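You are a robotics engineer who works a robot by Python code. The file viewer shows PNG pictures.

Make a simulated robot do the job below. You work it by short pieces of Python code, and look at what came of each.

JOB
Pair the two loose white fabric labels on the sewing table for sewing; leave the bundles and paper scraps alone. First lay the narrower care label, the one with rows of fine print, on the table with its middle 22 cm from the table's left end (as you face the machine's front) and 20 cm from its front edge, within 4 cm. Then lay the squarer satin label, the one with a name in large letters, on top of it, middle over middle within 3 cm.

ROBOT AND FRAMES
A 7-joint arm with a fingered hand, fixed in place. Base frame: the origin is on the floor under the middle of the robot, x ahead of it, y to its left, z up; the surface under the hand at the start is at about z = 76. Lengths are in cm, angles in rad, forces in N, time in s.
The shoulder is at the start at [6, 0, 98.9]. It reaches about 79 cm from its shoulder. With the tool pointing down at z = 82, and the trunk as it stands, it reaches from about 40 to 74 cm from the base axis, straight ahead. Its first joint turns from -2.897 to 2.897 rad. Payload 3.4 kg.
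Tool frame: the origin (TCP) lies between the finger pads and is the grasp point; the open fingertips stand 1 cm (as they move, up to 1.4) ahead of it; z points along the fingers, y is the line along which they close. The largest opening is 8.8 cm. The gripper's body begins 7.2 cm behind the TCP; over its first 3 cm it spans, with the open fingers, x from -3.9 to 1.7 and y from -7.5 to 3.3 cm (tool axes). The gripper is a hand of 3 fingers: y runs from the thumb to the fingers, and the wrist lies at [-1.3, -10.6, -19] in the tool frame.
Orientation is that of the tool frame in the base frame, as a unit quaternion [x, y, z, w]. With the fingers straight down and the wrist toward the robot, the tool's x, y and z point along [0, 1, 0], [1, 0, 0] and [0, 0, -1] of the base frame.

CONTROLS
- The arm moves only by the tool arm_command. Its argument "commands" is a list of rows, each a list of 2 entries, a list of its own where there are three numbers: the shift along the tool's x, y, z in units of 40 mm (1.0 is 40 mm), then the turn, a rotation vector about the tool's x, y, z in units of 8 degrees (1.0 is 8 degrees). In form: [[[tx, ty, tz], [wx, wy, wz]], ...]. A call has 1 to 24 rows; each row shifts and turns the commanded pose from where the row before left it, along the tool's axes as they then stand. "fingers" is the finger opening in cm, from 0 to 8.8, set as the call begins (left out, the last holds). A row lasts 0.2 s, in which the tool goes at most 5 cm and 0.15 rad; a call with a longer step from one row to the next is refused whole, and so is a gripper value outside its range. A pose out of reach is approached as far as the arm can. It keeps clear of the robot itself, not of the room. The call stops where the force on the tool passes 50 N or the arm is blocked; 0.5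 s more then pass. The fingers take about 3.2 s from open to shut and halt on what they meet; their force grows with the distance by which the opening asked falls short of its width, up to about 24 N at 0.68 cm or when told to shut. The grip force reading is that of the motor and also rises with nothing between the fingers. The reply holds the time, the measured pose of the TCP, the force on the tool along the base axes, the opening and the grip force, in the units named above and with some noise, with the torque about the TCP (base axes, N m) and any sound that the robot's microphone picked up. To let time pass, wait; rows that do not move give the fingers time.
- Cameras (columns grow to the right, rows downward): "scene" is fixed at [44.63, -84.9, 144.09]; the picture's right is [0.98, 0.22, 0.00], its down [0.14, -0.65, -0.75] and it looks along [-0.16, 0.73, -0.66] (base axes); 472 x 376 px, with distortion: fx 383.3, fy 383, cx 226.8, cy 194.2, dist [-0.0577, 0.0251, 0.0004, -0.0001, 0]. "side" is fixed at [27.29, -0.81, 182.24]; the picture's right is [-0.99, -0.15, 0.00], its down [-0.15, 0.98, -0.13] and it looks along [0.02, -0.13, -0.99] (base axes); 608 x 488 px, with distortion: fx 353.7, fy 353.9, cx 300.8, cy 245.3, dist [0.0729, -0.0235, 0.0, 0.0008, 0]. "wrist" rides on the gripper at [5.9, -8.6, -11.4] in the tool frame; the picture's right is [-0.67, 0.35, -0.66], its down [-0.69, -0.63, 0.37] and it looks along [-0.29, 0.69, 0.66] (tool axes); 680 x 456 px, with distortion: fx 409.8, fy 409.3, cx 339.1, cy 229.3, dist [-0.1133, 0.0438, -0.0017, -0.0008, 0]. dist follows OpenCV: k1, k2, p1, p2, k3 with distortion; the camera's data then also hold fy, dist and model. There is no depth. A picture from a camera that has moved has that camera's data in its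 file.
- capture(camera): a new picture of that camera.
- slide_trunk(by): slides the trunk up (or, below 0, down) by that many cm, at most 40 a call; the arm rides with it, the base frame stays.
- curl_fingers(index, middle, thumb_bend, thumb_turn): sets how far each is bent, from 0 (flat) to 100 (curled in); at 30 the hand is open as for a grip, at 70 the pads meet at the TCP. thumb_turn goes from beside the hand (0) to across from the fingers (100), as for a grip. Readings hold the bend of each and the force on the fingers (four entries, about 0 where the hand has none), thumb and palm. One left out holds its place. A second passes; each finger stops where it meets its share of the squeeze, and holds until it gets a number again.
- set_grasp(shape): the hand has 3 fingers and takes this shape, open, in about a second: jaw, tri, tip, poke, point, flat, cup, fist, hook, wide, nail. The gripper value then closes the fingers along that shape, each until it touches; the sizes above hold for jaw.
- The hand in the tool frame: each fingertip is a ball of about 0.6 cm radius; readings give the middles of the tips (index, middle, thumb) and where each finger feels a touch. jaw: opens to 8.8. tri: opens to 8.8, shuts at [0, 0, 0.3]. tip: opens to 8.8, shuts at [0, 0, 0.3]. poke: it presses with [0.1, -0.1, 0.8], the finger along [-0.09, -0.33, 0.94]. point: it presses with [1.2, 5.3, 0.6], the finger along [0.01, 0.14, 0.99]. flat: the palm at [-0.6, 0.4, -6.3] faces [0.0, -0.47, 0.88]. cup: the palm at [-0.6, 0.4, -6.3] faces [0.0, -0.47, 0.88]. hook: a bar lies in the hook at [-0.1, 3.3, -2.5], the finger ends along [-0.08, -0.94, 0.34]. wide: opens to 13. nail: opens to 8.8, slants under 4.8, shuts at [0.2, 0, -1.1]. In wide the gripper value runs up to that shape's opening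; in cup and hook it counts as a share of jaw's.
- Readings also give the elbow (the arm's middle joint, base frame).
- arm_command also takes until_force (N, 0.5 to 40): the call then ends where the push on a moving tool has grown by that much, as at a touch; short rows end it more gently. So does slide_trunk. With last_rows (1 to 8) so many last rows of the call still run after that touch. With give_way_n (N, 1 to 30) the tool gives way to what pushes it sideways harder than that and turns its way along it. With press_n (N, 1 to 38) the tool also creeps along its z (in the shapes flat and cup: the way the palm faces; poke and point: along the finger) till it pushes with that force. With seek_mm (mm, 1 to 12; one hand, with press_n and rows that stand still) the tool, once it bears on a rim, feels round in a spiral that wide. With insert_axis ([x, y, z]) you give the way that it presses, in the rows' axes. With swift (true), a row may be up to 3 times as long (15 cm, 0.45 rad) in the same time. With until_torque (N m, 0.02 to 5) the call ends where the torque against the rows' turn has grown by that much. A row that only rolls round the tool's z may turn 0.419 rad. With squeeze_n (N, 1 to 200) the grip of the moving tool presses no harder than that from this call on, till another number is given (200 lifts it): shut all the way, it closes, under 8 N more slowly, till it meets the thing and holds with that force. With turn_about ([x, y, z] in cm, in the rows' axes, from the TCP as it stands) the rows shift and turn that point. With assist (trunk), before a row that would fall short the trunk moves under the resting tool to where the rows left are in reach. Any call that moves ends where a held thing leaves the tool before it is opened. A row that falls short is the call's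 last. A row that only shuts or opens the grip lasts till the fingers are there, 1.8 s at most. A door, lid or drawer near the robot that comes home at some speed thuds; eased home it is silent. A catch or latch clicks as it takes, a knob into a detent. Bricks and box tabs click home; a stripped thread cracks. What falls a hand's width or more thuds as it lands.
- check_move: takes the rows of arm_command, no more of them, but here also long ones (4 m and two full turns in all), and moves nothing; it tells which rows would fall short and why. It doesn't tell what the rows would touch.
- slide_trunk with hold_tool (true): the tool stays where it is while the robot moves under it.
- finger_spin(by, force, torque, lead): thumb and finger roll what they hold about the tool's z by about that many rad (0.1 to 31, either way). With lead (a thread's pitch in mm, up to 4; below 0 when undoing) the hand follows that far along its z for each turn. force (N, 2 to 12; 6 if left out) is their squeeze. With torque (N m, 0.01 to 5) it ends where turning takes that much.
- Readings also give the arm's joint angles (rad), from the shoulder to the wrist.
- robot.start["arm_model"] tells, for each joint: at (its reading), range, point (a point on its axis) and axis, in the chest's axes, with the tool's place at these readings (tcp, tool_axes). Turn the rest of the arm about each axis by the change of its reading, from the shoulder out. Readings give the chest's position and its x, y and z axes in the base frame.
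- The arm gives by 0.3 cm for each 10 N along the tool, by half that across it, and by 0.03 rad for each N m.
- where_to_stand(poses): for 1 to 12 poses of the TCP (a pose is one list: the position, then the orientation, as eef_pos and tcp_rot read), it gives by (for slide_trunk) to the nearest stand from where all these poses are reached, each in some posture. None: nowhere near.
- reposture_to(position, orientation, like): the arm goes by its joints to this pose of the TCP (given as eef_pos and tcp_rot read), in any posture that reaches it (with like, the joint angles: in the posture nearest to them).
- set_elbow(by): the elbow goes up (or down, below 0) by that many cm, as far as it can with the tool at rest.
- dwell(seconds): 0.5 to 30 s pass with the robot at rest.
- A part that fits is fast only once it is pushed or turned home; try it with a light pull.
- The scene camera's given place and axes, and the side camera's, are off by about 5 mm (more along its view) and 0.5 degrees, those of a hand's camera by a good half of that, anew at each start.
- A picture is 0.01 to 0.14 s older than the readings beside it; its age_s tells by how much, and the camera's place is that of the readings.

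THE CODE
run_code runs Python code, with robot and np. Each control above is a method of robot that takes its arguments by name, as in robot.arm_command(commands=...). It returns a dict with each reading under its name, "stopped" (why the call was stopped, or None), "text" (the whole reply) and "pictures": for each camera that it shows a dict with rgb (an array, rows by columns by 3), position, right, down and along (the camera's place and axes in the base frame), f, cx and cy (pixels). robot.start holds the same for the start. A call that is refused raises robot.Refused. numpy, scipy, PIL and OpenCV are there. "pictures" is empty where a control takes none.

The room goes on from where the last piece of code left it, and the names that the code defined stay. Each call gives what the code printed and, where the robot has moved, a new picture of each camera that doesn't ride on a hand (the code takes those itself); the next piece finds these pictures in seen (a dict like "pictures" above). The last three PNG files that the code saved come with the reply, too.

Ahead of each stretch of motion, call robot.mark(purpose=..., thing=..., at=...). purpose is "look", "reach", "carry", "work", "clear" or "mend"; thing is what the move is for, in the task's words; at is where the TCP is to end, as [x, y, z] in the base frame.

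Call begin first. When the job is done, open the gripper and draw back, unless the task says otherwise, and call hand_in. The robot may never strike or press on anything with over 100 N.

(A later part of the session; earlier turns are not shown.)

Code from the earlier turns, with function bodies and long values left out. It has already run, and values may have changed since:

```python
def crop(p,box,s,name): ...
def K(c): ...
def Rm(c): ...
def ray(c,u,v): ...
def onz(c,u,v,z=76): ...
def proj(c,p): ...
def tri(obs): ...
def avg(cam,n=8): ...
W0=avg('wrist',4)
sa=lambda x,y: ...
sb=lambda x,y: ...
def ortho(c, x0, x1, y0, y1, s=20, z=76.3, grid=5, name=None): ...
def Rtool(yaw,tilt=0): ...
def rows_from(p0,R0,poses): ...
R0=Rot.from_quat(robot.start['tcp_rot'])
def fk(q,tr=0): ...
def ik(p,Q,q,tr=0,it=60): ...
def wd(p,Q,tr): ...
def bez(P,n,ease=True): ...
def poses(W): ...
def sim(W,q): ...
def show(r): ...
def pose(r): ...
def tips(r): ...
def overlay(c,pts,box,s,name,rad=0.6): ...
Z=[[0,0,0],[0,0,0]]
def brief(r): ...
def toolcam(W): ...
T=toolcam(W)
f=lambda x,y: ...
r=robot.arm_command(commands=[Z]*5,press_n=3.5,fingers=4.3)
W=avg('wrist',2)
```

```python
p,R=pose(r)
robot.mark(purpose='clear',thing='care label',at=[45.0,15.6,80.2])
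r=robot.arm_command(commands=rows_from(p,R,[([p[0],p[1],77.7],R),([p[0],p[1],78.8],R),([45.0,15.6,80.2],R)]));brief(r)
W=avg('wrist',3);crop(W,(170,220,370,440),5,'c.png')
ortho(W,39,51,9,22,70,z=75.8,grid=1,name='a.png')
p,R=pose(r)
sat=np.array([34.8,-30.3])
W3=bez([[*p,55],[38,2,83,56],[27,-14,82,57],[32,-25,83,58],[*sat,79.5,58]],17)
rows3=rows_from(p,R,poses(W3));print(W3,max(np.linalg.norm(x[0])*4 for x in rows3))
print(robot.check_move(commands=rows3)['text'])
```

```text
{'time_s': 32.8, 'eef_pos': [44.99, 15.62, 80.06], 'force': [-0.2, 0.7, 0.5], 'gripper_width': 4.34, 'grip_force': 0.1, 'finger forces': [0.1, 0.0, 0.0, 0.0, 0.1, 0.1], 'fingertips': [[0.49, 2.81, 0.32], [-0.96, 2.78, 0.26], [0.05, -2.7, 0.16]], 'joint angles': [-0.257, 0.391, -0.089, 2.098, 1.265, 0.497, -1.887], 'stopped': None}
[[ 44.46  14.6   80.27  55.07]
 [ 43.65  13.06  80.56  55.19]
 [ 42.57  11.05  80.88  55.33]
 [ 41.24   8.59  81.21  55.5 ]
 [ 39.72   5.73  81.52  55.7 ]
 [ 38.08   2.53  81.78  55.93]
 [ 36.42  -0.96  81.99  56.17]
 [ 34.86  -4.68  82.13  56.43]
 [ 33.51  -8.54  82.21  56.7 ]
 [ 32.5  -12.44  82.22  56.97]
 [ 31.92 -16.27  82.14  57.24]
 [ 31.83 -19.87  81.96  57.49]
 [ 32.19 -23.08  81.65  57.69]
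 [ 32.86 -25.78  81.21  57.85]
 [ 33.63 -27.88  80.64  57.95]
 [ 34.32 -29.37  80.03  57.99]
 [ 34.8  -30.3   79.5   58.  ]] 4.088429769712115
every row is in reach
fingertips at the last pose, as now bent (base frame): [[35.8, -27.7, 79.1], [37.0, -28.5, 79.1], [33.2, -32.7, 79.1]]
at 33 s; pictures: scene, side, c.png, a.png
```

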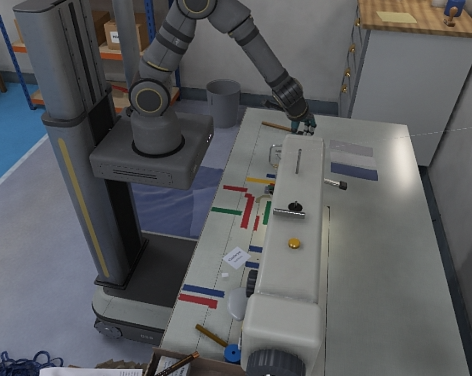

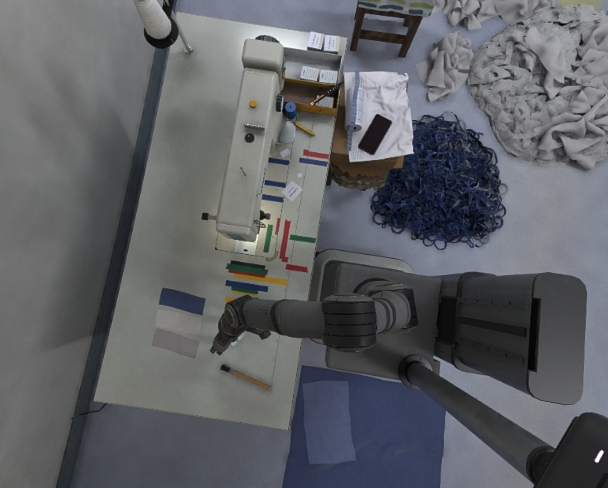

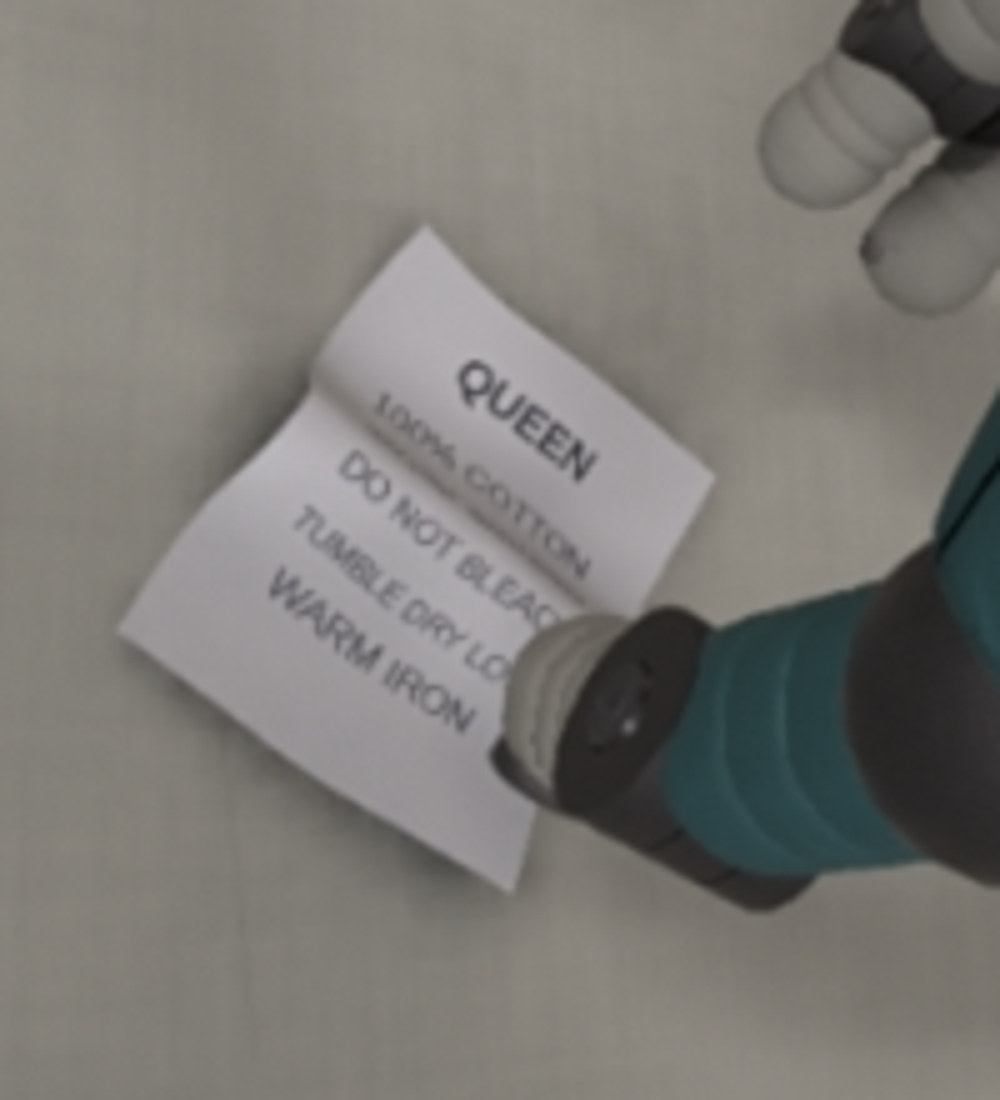

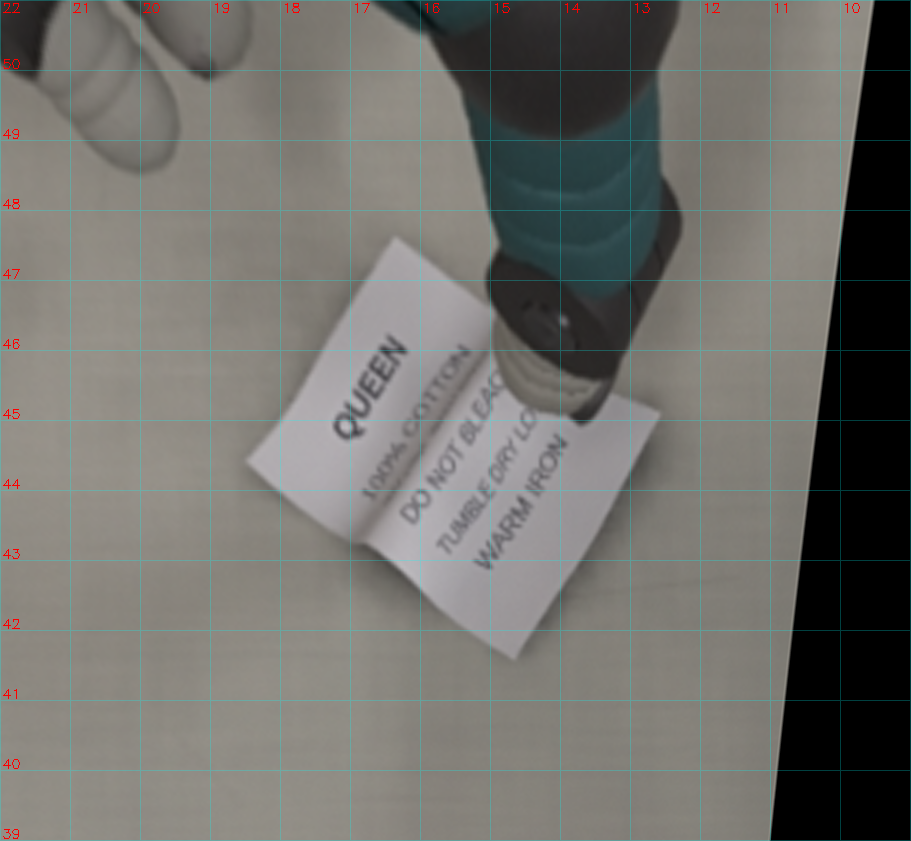

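```python
robot.mark(purpose='reach',thing='satin label',at=[34.8,-30.3,77.1])
r=robot.arm_command(commands=rows3,fingers=2.2);brief(r)
W=avg('wrist',3);crop(W,(0,0,680,456),1.7,'c.png')
ortho(W,28,41,-38,-24,60,z=75.8,grid=1,name='a.png');print(tips(r))
S=avg('side',6);ortho(S,22,56,-2,40,24,z=76.3,grid=2,name='b.png')
```

```text
{'time_s': 36.8, 'eef_pos': [34.77, -30.39, 79.29], 'force': [-0.3, 0.2, -0.1], 'gripper_width': 2.2, 'grip_force': 0.1, 'finger forces': [0.1, 0.1, 0.1, 0.0, 0.1, 0.1], 'fingertips': [[0.46, 1.7, 0.32], [-0.93, 1.68, 0.28], [-0.03, -1.7, 0.26]], 'joint angles': [0.665, 0.838, -0.51, 1.484, 0.929, 1.435, -2.499], 'stopped': None}
[[ 35.29 -28.7   78.98]
 [ 36.45 -29.46  79.02]
 [ 33.89 -31.84  79.02]]
at 37 s; pictures: scene, side, c.png, a.png, b.png
```

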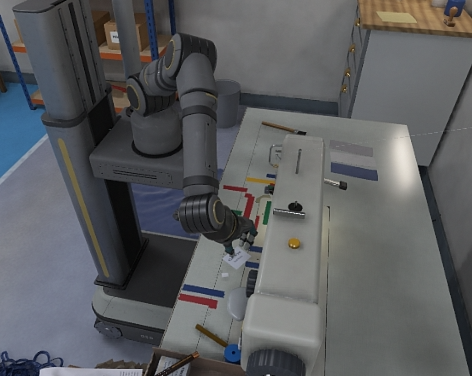

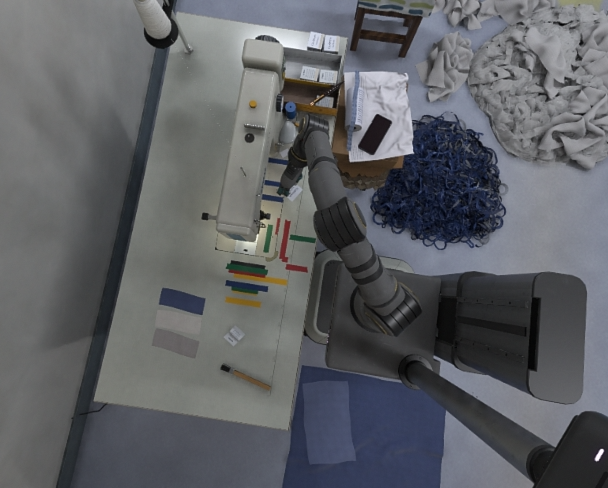

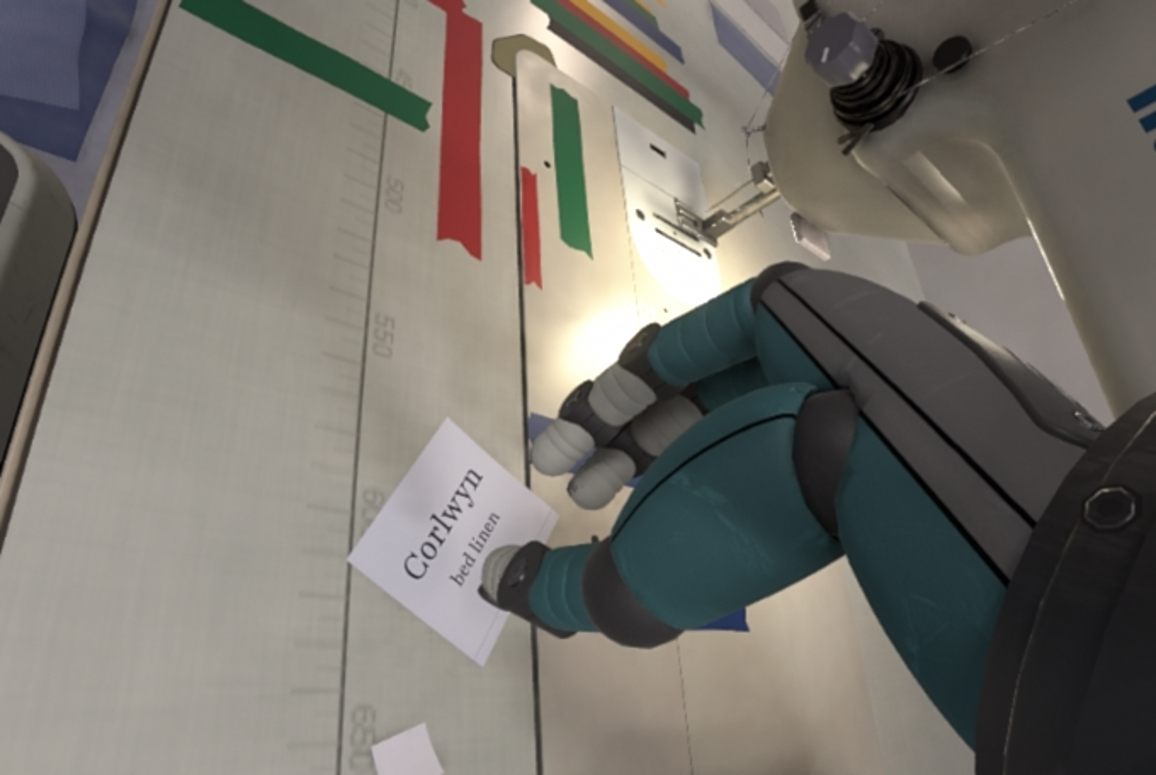

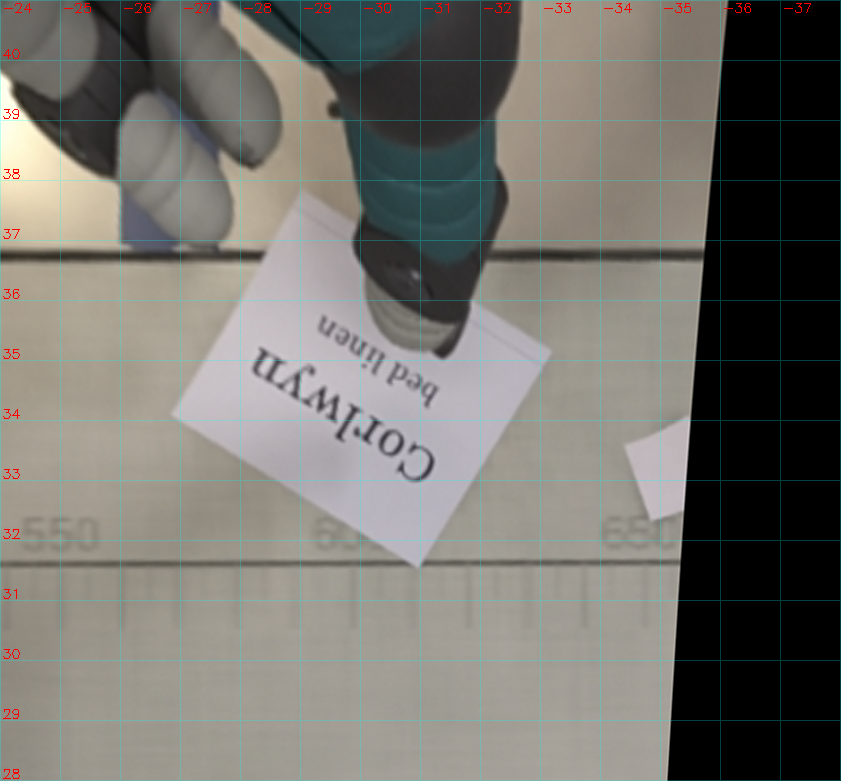

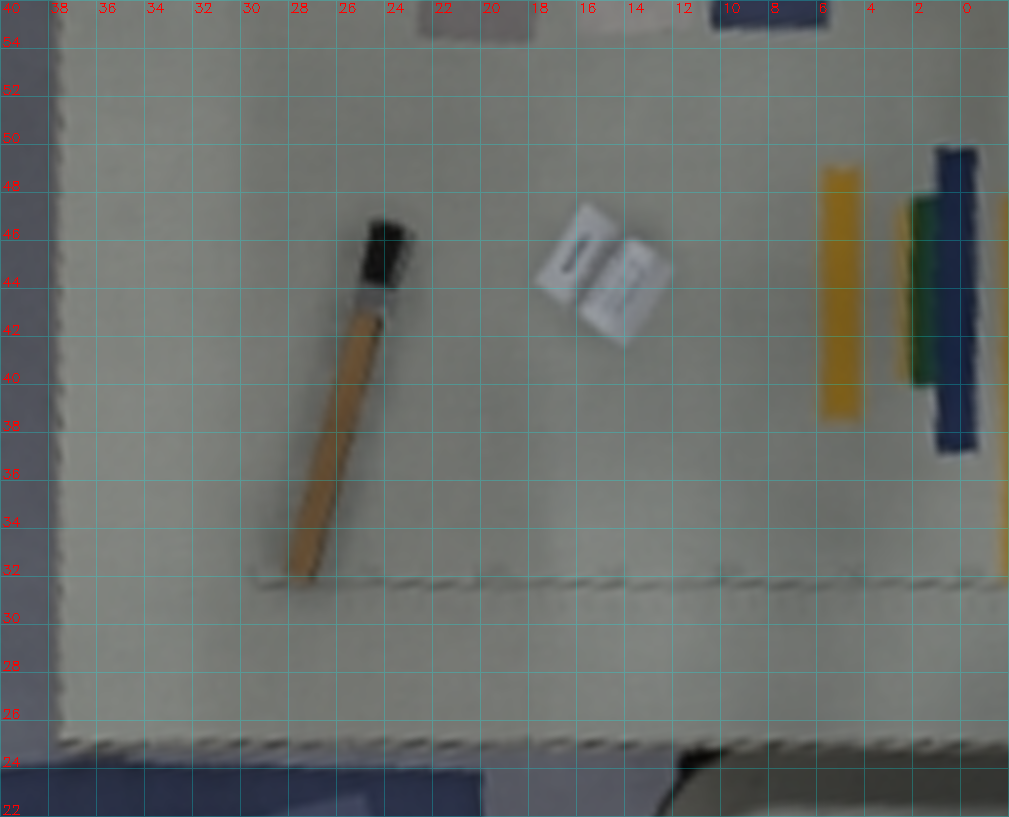

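```python
p,R=pose(r);g=np.array([34.65,-30.02])
ps=[([*(p[:2]+(g-p[:2])*f),z],R) for f,z in [(.35,78.8),(.7,78.3),(1,77.85),(1,77.5),(1,77.28)]]
r=robot.arm_command(commands=rows_from(p,R,ps),until_force=3);brief(r)
r=robot.arm_command(commands=[Z]*4,press_n=4);brief(r)
W=avg('wrist',2);crop(W,(200,200,400,420),5,'c.png')
```

```text
{'time_s': 38.3, 'eef_pos': [34.55, -30.1, 77.36], 'force': [0.6, 0.1, 0.5], 'gripper_width': 2.2, 'grip_force': 0.1, 'finger forces': [0.0, 0.1, 0.0, 0.0, 0.0, 0.0], 'fingertips': [[0.46, 1.7, 0.32], [-0.93, 1.68, 0.28], [-0.03, -1.7, 0.26]], 'joint angles': [0.672, 0.867, -0.492, 1.501, 0.942, 1.396, -2.531], 'stopped': None}
{'time_s': 39.2, 'eef_pos': [34.64, -30.09, 77.03], 'force': [-0.4, -0.3, 1.9], 'gripper_width': 2.2, 'grip_force': 0.0, 'finger forces': [0.1, 0.0, 0.0, 0.0, 0.0, 0.0], 'fingertips': [[0.46, 1.7, 0.32], [-0.93, 1.68, 0.28], [-0.03, -1.7, 0.26]], 'joint angles': [0.674, 0.876, -0.489, 1.499, 0.946, 1.391, -2.532], 'stopped': None}
['mean force: [0.07, 0.08, 0.13]']
at 39 s; pictures: scene, side, c.png
```

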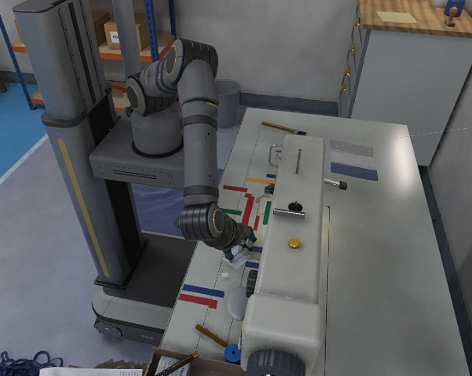

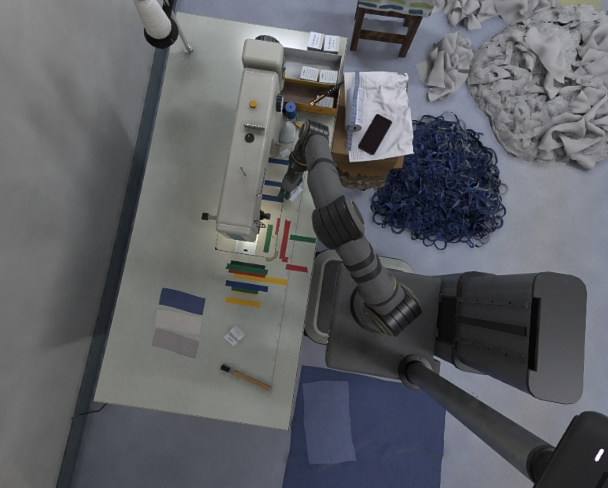

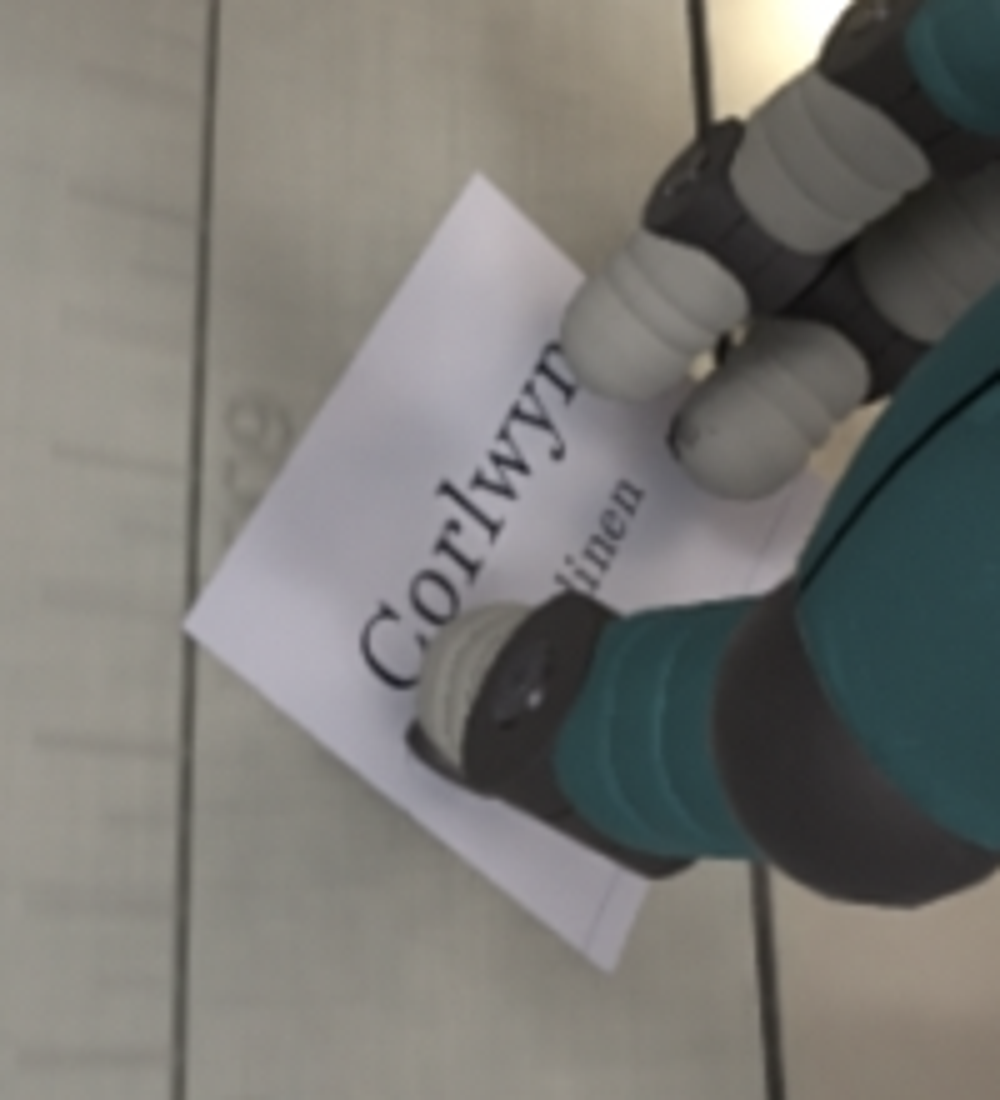

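```python
r=robot.arm_command(commands=[Z]*3,press_n=4);brief(r)
r=robot.arm_command(commands=[Z]*6,press_n=4,fingers=0,squeeze_n=10);brief(r)
W=avg('wrist',1);crop(W,(200,200,400,420),5,'c.png')
```

```text
{'time_s': 40.5, 'eef_pos': [34.63, -30.06, 76.89], 'force': [-1.0, 0.3, 1.5], 'gripper_width': 2.33, 'grip_force': 7.5, 'finger forces': [0.1, 0.0, 0.1, 0.0, 0.0, 0.0], 'fingertips': [[0.51, 1.28, 0.2], [-0.92, 1.59, 0.2], [0.05, -1.34, 0.06]], 'joint angles': [0.675, 0.878, -0.489, 1.499, 0.946, 1.389, -2.536], 'stopped': None}
['mean force: [-0.19, -0.04, 2.93]']
{'time_s': 42.8, 'eef_pos': [34.6, -30.11, 76.74], 'force': [0.4, 0.8, 3.9], 'gripper_width': 0.79, 'grip_force': 9.5, 'finger forces': [0.7, 0.0, 0.0, 0.0, 0.0, 0.0], 'fingertips': [[0.48, 0.64, 0.26], [-0.96, 0.56, 0.18], [-0.11, -0.36, 0.06]], 'joint angles': [0.677, 0.878, -0.487, 1.501, 0.946, 1.389, -2.536], 'stopped': None}
['mean force: [0.01, 0.21, 4.53]', 'touch: [[0.78, 0.66, 0.91], -, -]']
at 43 s; pictures: scene, side, c.png
```

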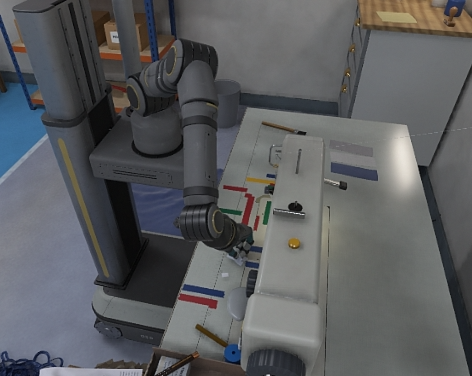

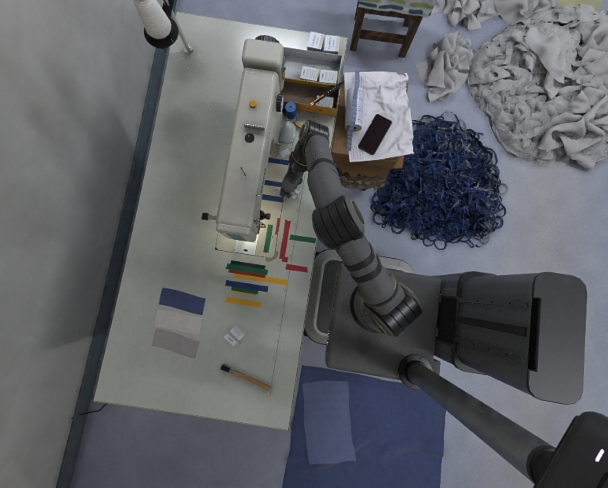

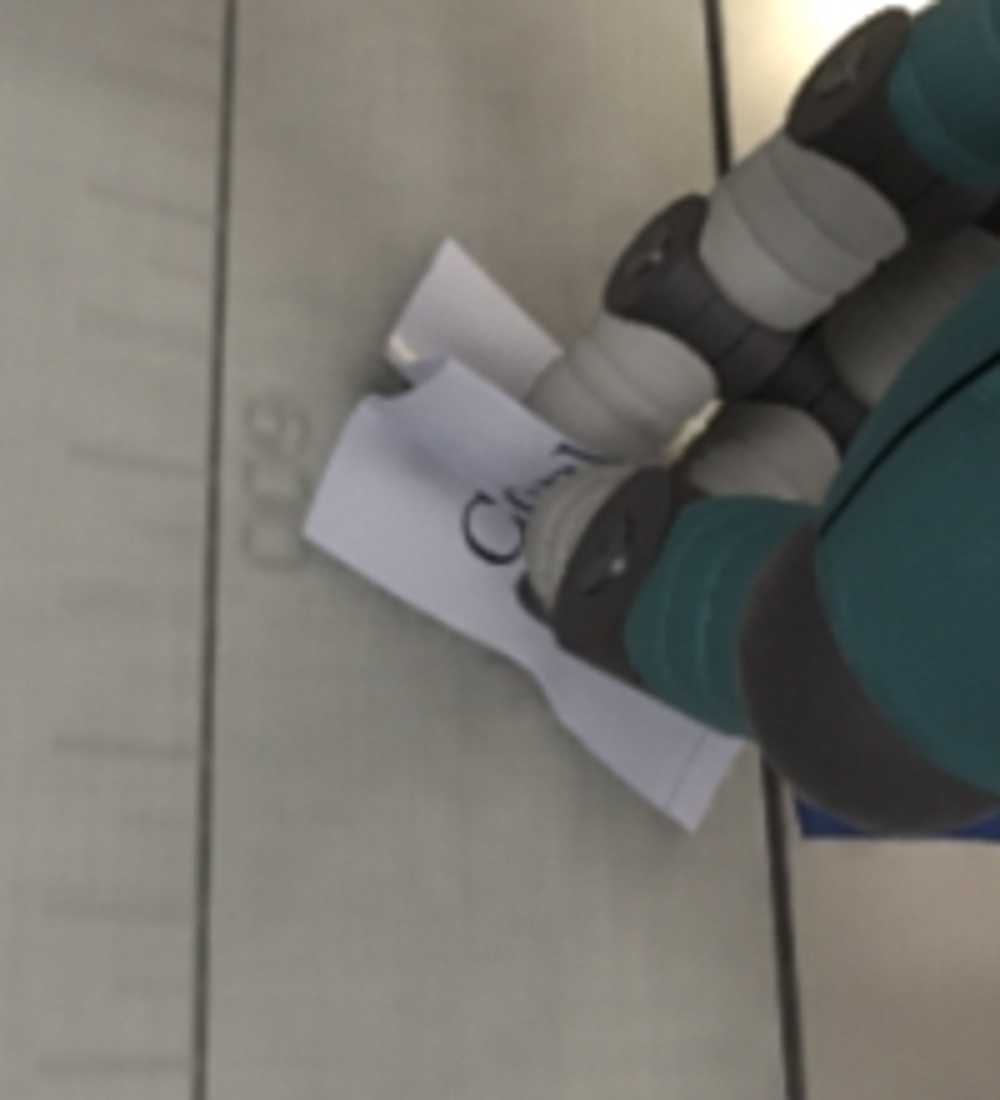

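```python
robot.mark(purpose='carry',thing='satin label',at=[44.7,15.4,77.1])
p,R=pose(r)
ps=[([p[0],p[1],77.2],R),([p[0],p[1],77.9],R),([p[0]-.05,p[1]+.1,78.8],R),([p[0]-.25,p[1]+.4,79.8],R)]
r=robot.arm_command(commands=rows_from(p,R,ps));brief(r)
W=avg('wrist',1);crop(W,(180,200,400,440),4.5,'c.png')
p,R=pose(r)
W4=bez([[*p,58],[31.5,-24,83,58],[27.5,-14,82,58],[39,4,84,57],[44.7,15.4,79.6,57]],18)
rows4=rows_from(p,R,poses(W4));print(W4,max(np.linalg.norm(x[0])*4 for x in rows4))
print(robot.check_move(commands=rows4)['text'])
```

```text
{'time_s': 44.1, 'eef_pos': [34.27, -29.69, 79.95], 'force': [-0.6, -0.6, -0.6], 'gripper_width': 0.77, 'grip_force': 10.1, 'finger forces': [0.1, 0.0, 0.0, 0.1, 0.0, 0.1], 'fingertips': [[0.42, 0.67, 0.11], [-0.96, 0.56, 0.18], [-0.03, -0.34, -0.01]], 'joint angles': [0.661, 0.796, -0.503, 1.536, 0.911, 1.417, -2.506], 'stopped': None}
[[ 33.85 -28.8   80.37  58.  ]
 [ 33.26 -27.42  80.87  58.  ]
 [ 32.61 -25.52  81.35  57.99]
 [ 32.06 -23.1   81.75  57.96]
 [ 31.78 -20.22  82.06  57.91]
 [ 31.86 -16.98  82.28  57.85]
 [ 32.35 -13.51  82.42  57.76]
 [ 33.2   -9.93  82.49  57.65]
 [ 34.34  -6.33  82.49  57.54]
 [ 35.69  -2.81  82.41  57.43]
 [ 37.16   0.56  82.25  57.32]
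 [ 38.66   3.72  82.01  57.22]
 [ 40.12   6.6   81.68  57.14]
 [ 41.45   9.16  81.27  57.08]
 [ 42.6   11.35  80.82  57.04]
 [ 43.54  13.14  80.36  57.01]
 [ 44.24  14.49  79.93  57.  ]
 [ 44.7   15.4   79.6   57.  ]] 3.7727893593527893
every row is in reach
fingertips at the last pose, as now bent (base frame): [[44.7, 16.2, 79.2], [45.8, 15.5, 79.2], [44.7, 15.2, 79.4]]
at 44 s; pictures: scene, side, c.png
```

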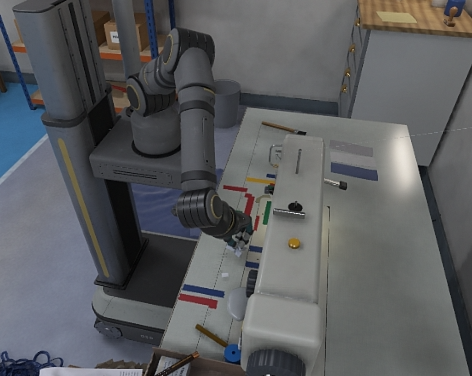

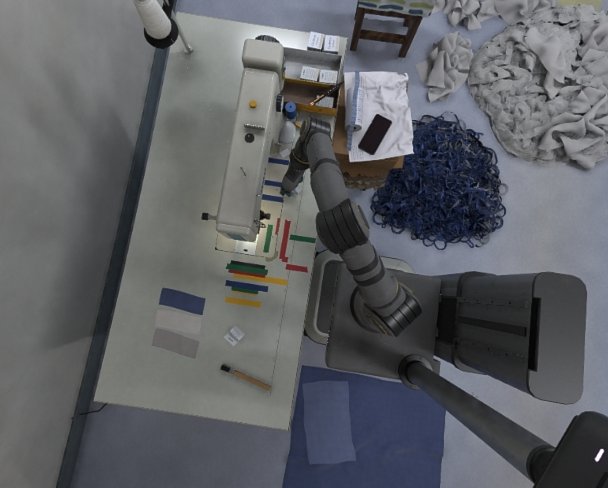

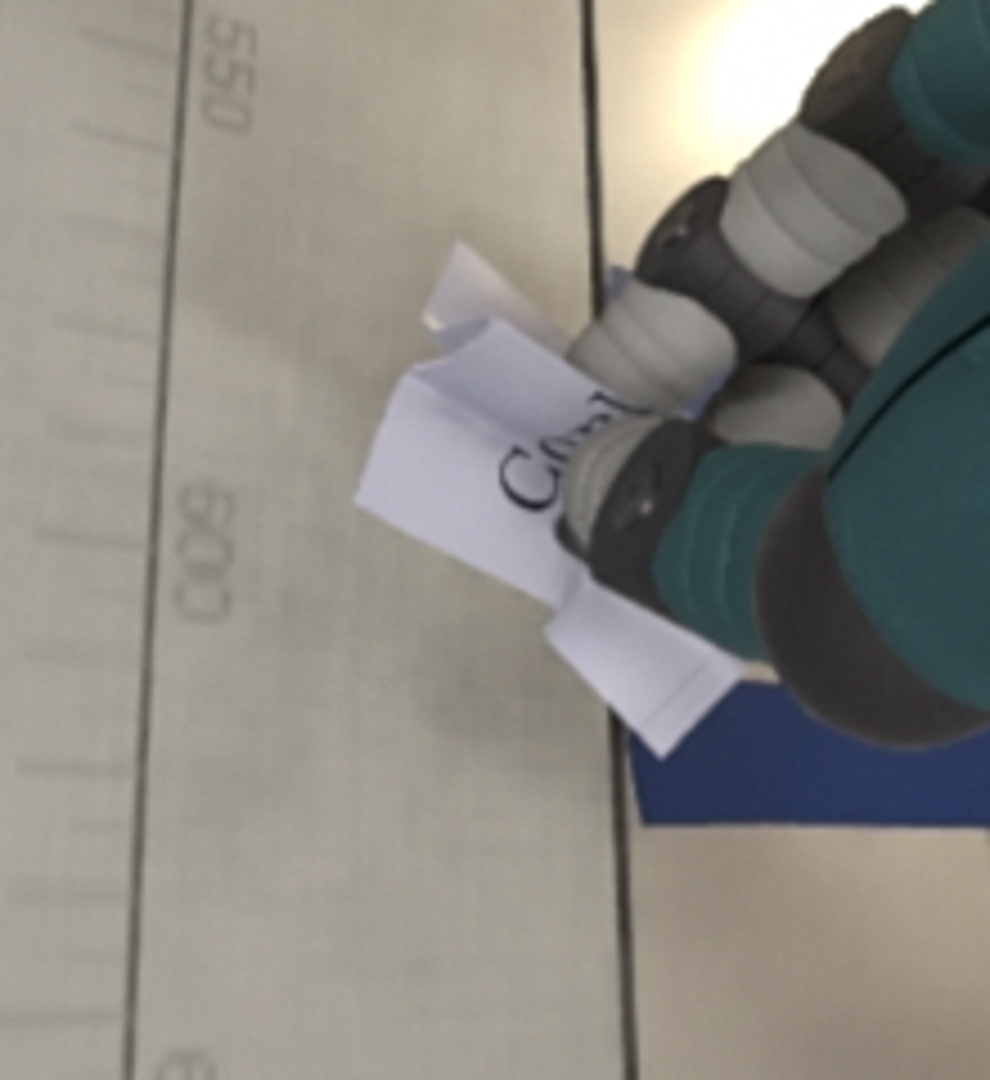

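```python
r=robot.arm_command(commands=rows4);brief(r)
W=avg('wrist',1);crop(W,(180,200,400,440),4.5,'c.png')
ortho(W,39,51,9,22,70,z=75.8,grid=1,name='a.png');print(tips(r))
```

```text
{'time_s': 48.3, 'eef_pos': [44.69, 15.57, 79.36], 'force': [-0.3, 0.4, 0.7], 'gripper_width': 0.77, 'grip_force': 10.1, 'finger forces': [0.0, 0.0, 0.0, 0.1, 0.0, 0.0], 'fingertips': [[0.42, 0.67, 0.11], [-0.96, 0.56, 0.18], [-0.03, -0.34, -0.01]], 'joint angles': [-0.223, 0.408, -0.059, 2.096, 1.264, 0.51, -1.929], 'stopped': None}
[[44.7  16.36 79.25]
 [45.8  15.52 79.17]
 [44.53 15.27 79.37]]
at 48 s; pictures: scene, side, c.png, a.png
```

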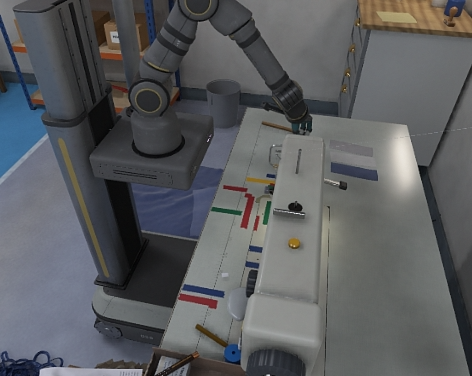

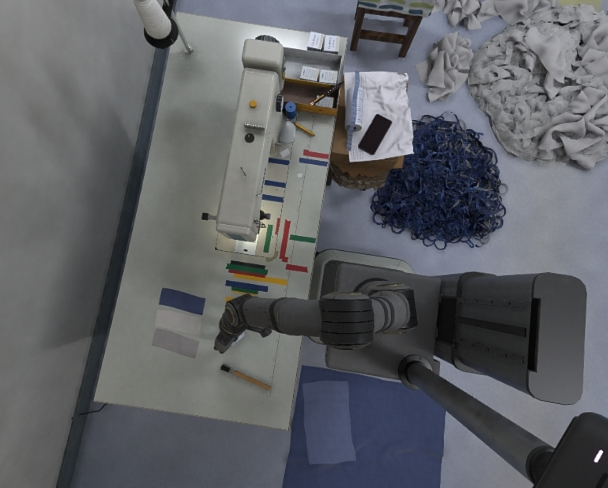

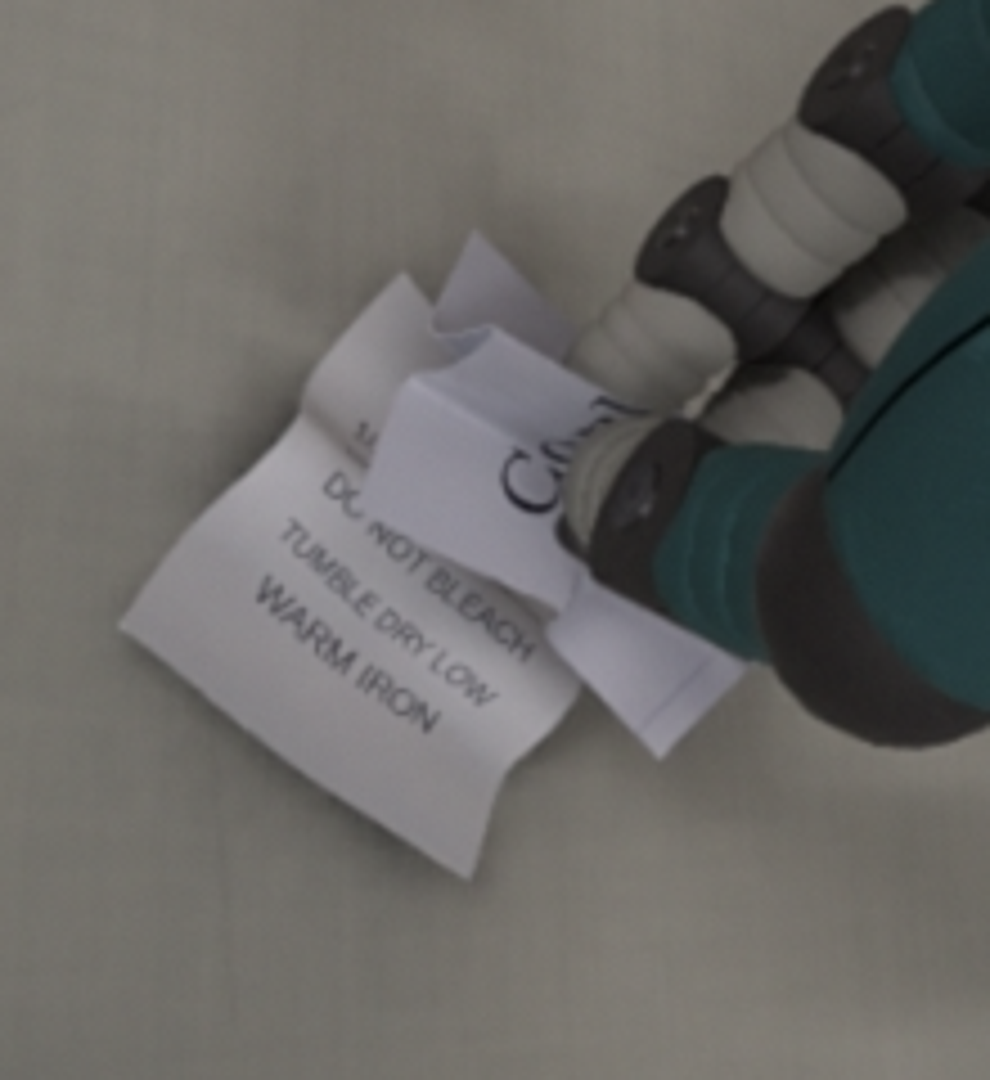

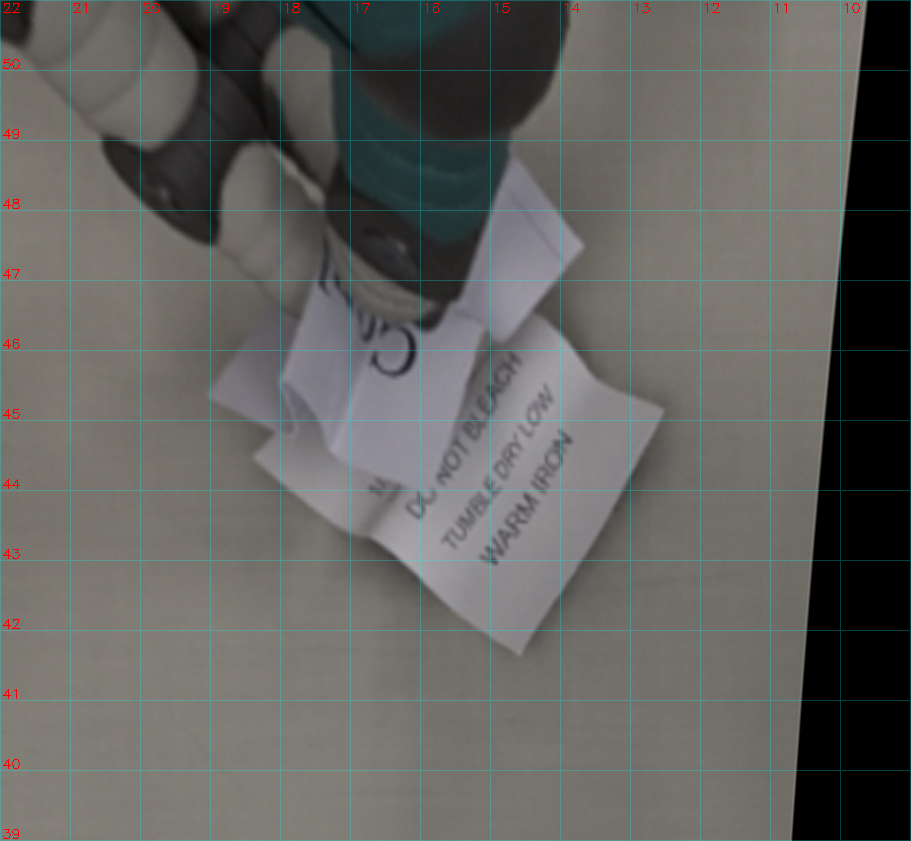

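```python
p,R=pose(r);g=np.array([44.55,15.3])
ps=[([*(p[:2]+(g-p[:2])*f),z],R) for f,z in [(.35,78.85),(.7,78.3),(1,77.8),(1,77.4),(1,77.15),(1,77.0)]]
r=robot.arm_command(commands=rows_from(p,R,ps),until_force=3);brief(r)
r=robot.arm_command(commands=[Z]*4,press_n=3);brief(r)
W=avg('wrist',1);crop(W,(180,200,400,440),4.5,'c.png')
```

```text
{'time_s': 50.0, 'eef_pos': [44.64, 15.26, 77.1], 'force': [0.3, -0.3, -0.7], 'gripper_width': 0.77, 'grip_force': 9.8, 'finger forces': [0.0, 0.0, 0.0, 0.0, 0.0, 0.0], 'fingertips': [[0.42, 0.67, 0.11], [-0.96, 0.56, 0.18], [-0.03, -0.34, -0.01]], 'joint angles': [-0.183, 0.473, -0.026, 2.1, 1.374, 0.487, -2.07], 'stopped': None}
{'time_s': 51.1, 'eef_pos': [44.67, 15.23, 76.89], 'force': [1.2, -0.1, 5.3], 'gripper_width': 0.77, 'grip_force': 10.1, 'finger forces': [0.1, 0.1, 0.0, 0.0, 0.0, 0.0], 'fingertips': [[0.42, 0.67, 0.11], [-0.96, 0.56, 0.18], [-0.03, -0.34, -0.01]], 'joint angles': [-0.18, 0.48, -0.021, 2.1, 1.386, 0.485, -2.086], 'stopped': None}
['mean force: [-0.08, 0.36, 0.91]']
at 51 s; pictures: scene, side, c.png
```

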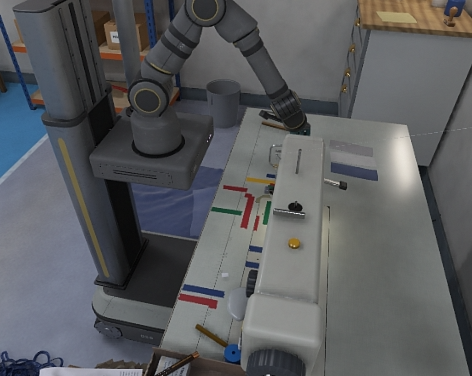

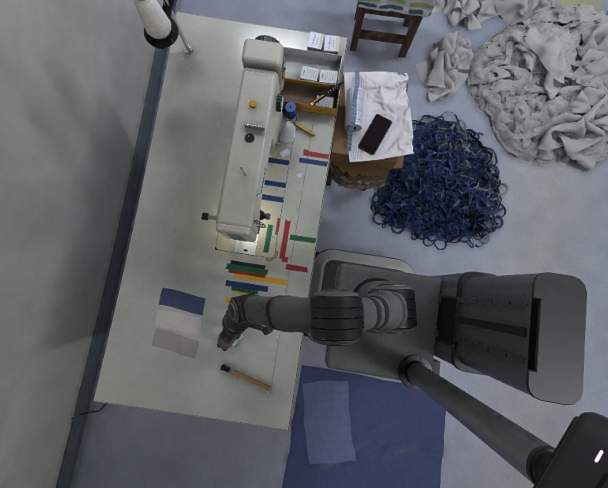

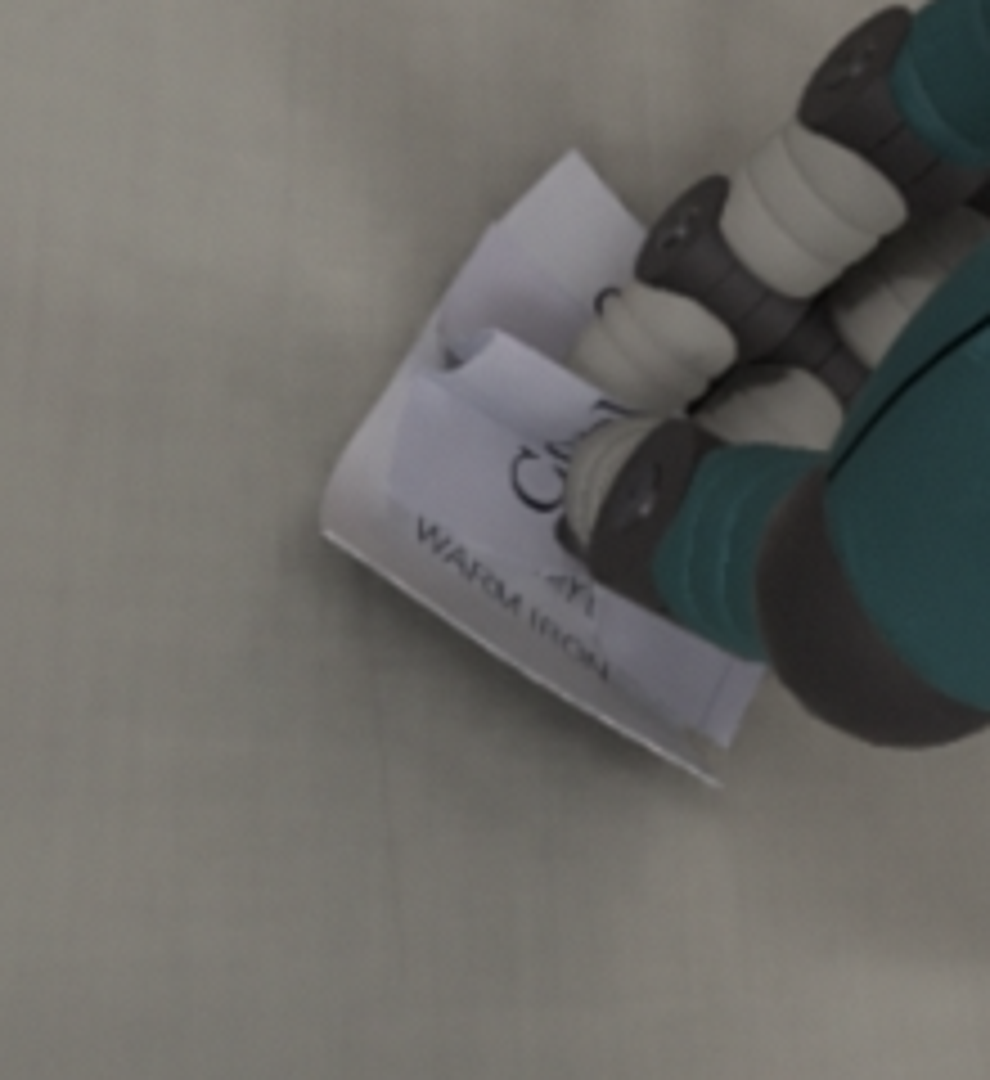

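```python
def enh(c,box,s,name,lo=40,hi=185):
    a=np.clip((c['rgb'].astype(float)-lo)/(hi-lo)*255,0,255);m=a.mean(2,keepdims=True);a=np.clip(m+(a-m)*2,0,255).astype(np.uint8);crop(a,box,s,name)
W=avg('wrist',4);enh(W,(235,220,385,390),7,'c.png')
```

```text
at 51 s; pictures: c.png
```

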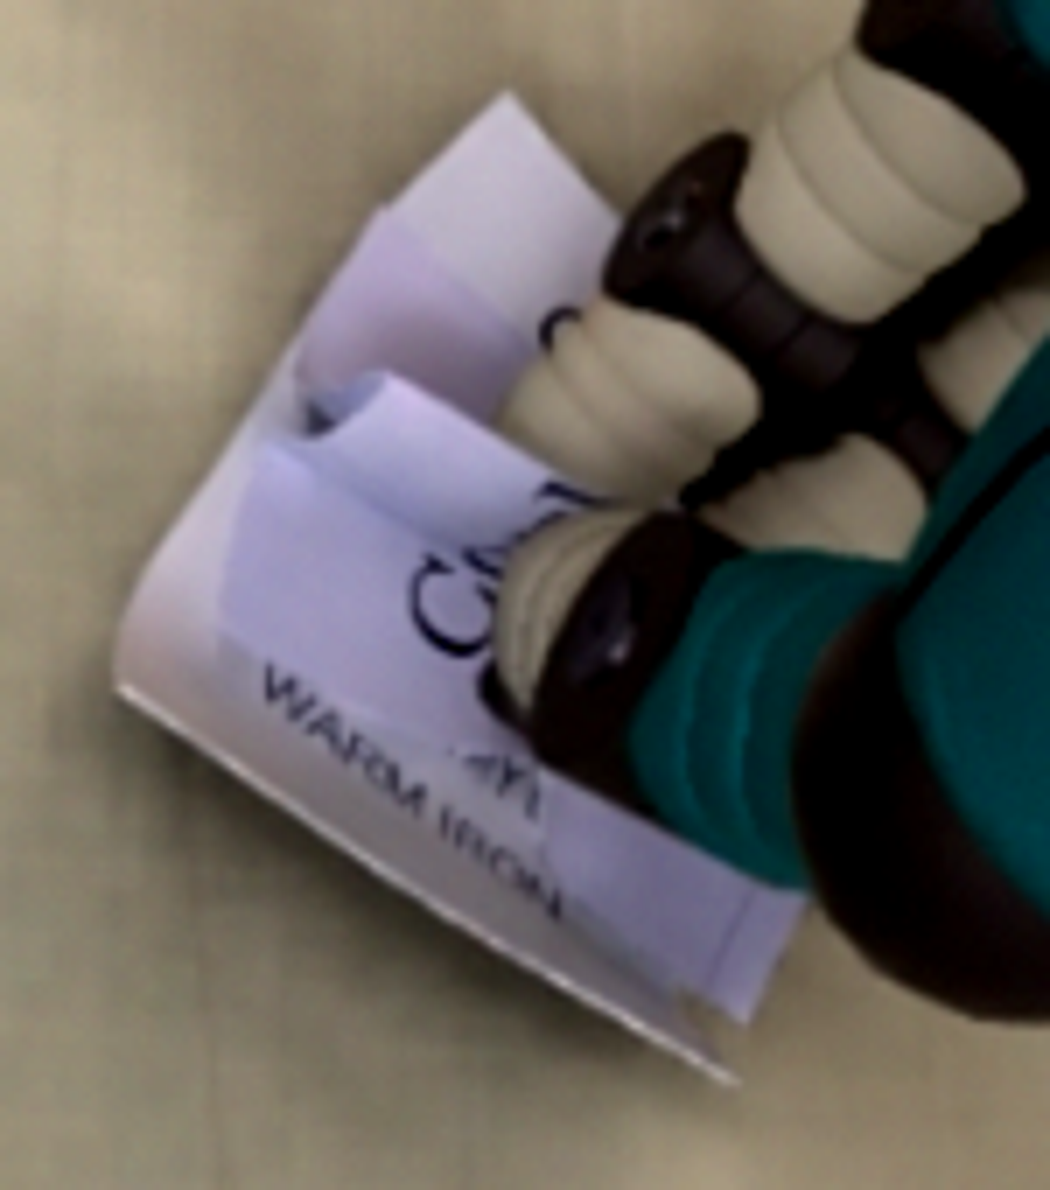

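```python
robot.mark(purpose='work',thing='satin label (smooth it flat)',at=[44.65,15.25,77.1])
r=robot.arm_command(commands=[Z]*6,press_n=2.5,fingers=2.4);brief(r)
W=avg('wrist',2);enh(W,(215,210,395,410),5.5,'c.png')
```

```text
{'time_s': 53.3, 'eef_pos': [44.61, 15.27, 76.9], 'force': [0.8, 0.5, 4.2], 'gripper_width': 1.83, 'grip_force': 1.3, 'finger forces': [0.0, 0.0, 0.1, 0.1, 0.0, 0.1], 'fingertips': [[0.54, 1.24, 0.19], [-0.9, 1.53, 0.36], [-0.07, -1.12, 0.1]], 'joint angles': [-0.18, 0.476, -0.021, 2.101, 1.382, 0.485, -2.08], 'stopped': None}
['mean force: [-0.02, -0.02, 3.88]']
at 53 s; pictures: scene, side, c.png
```

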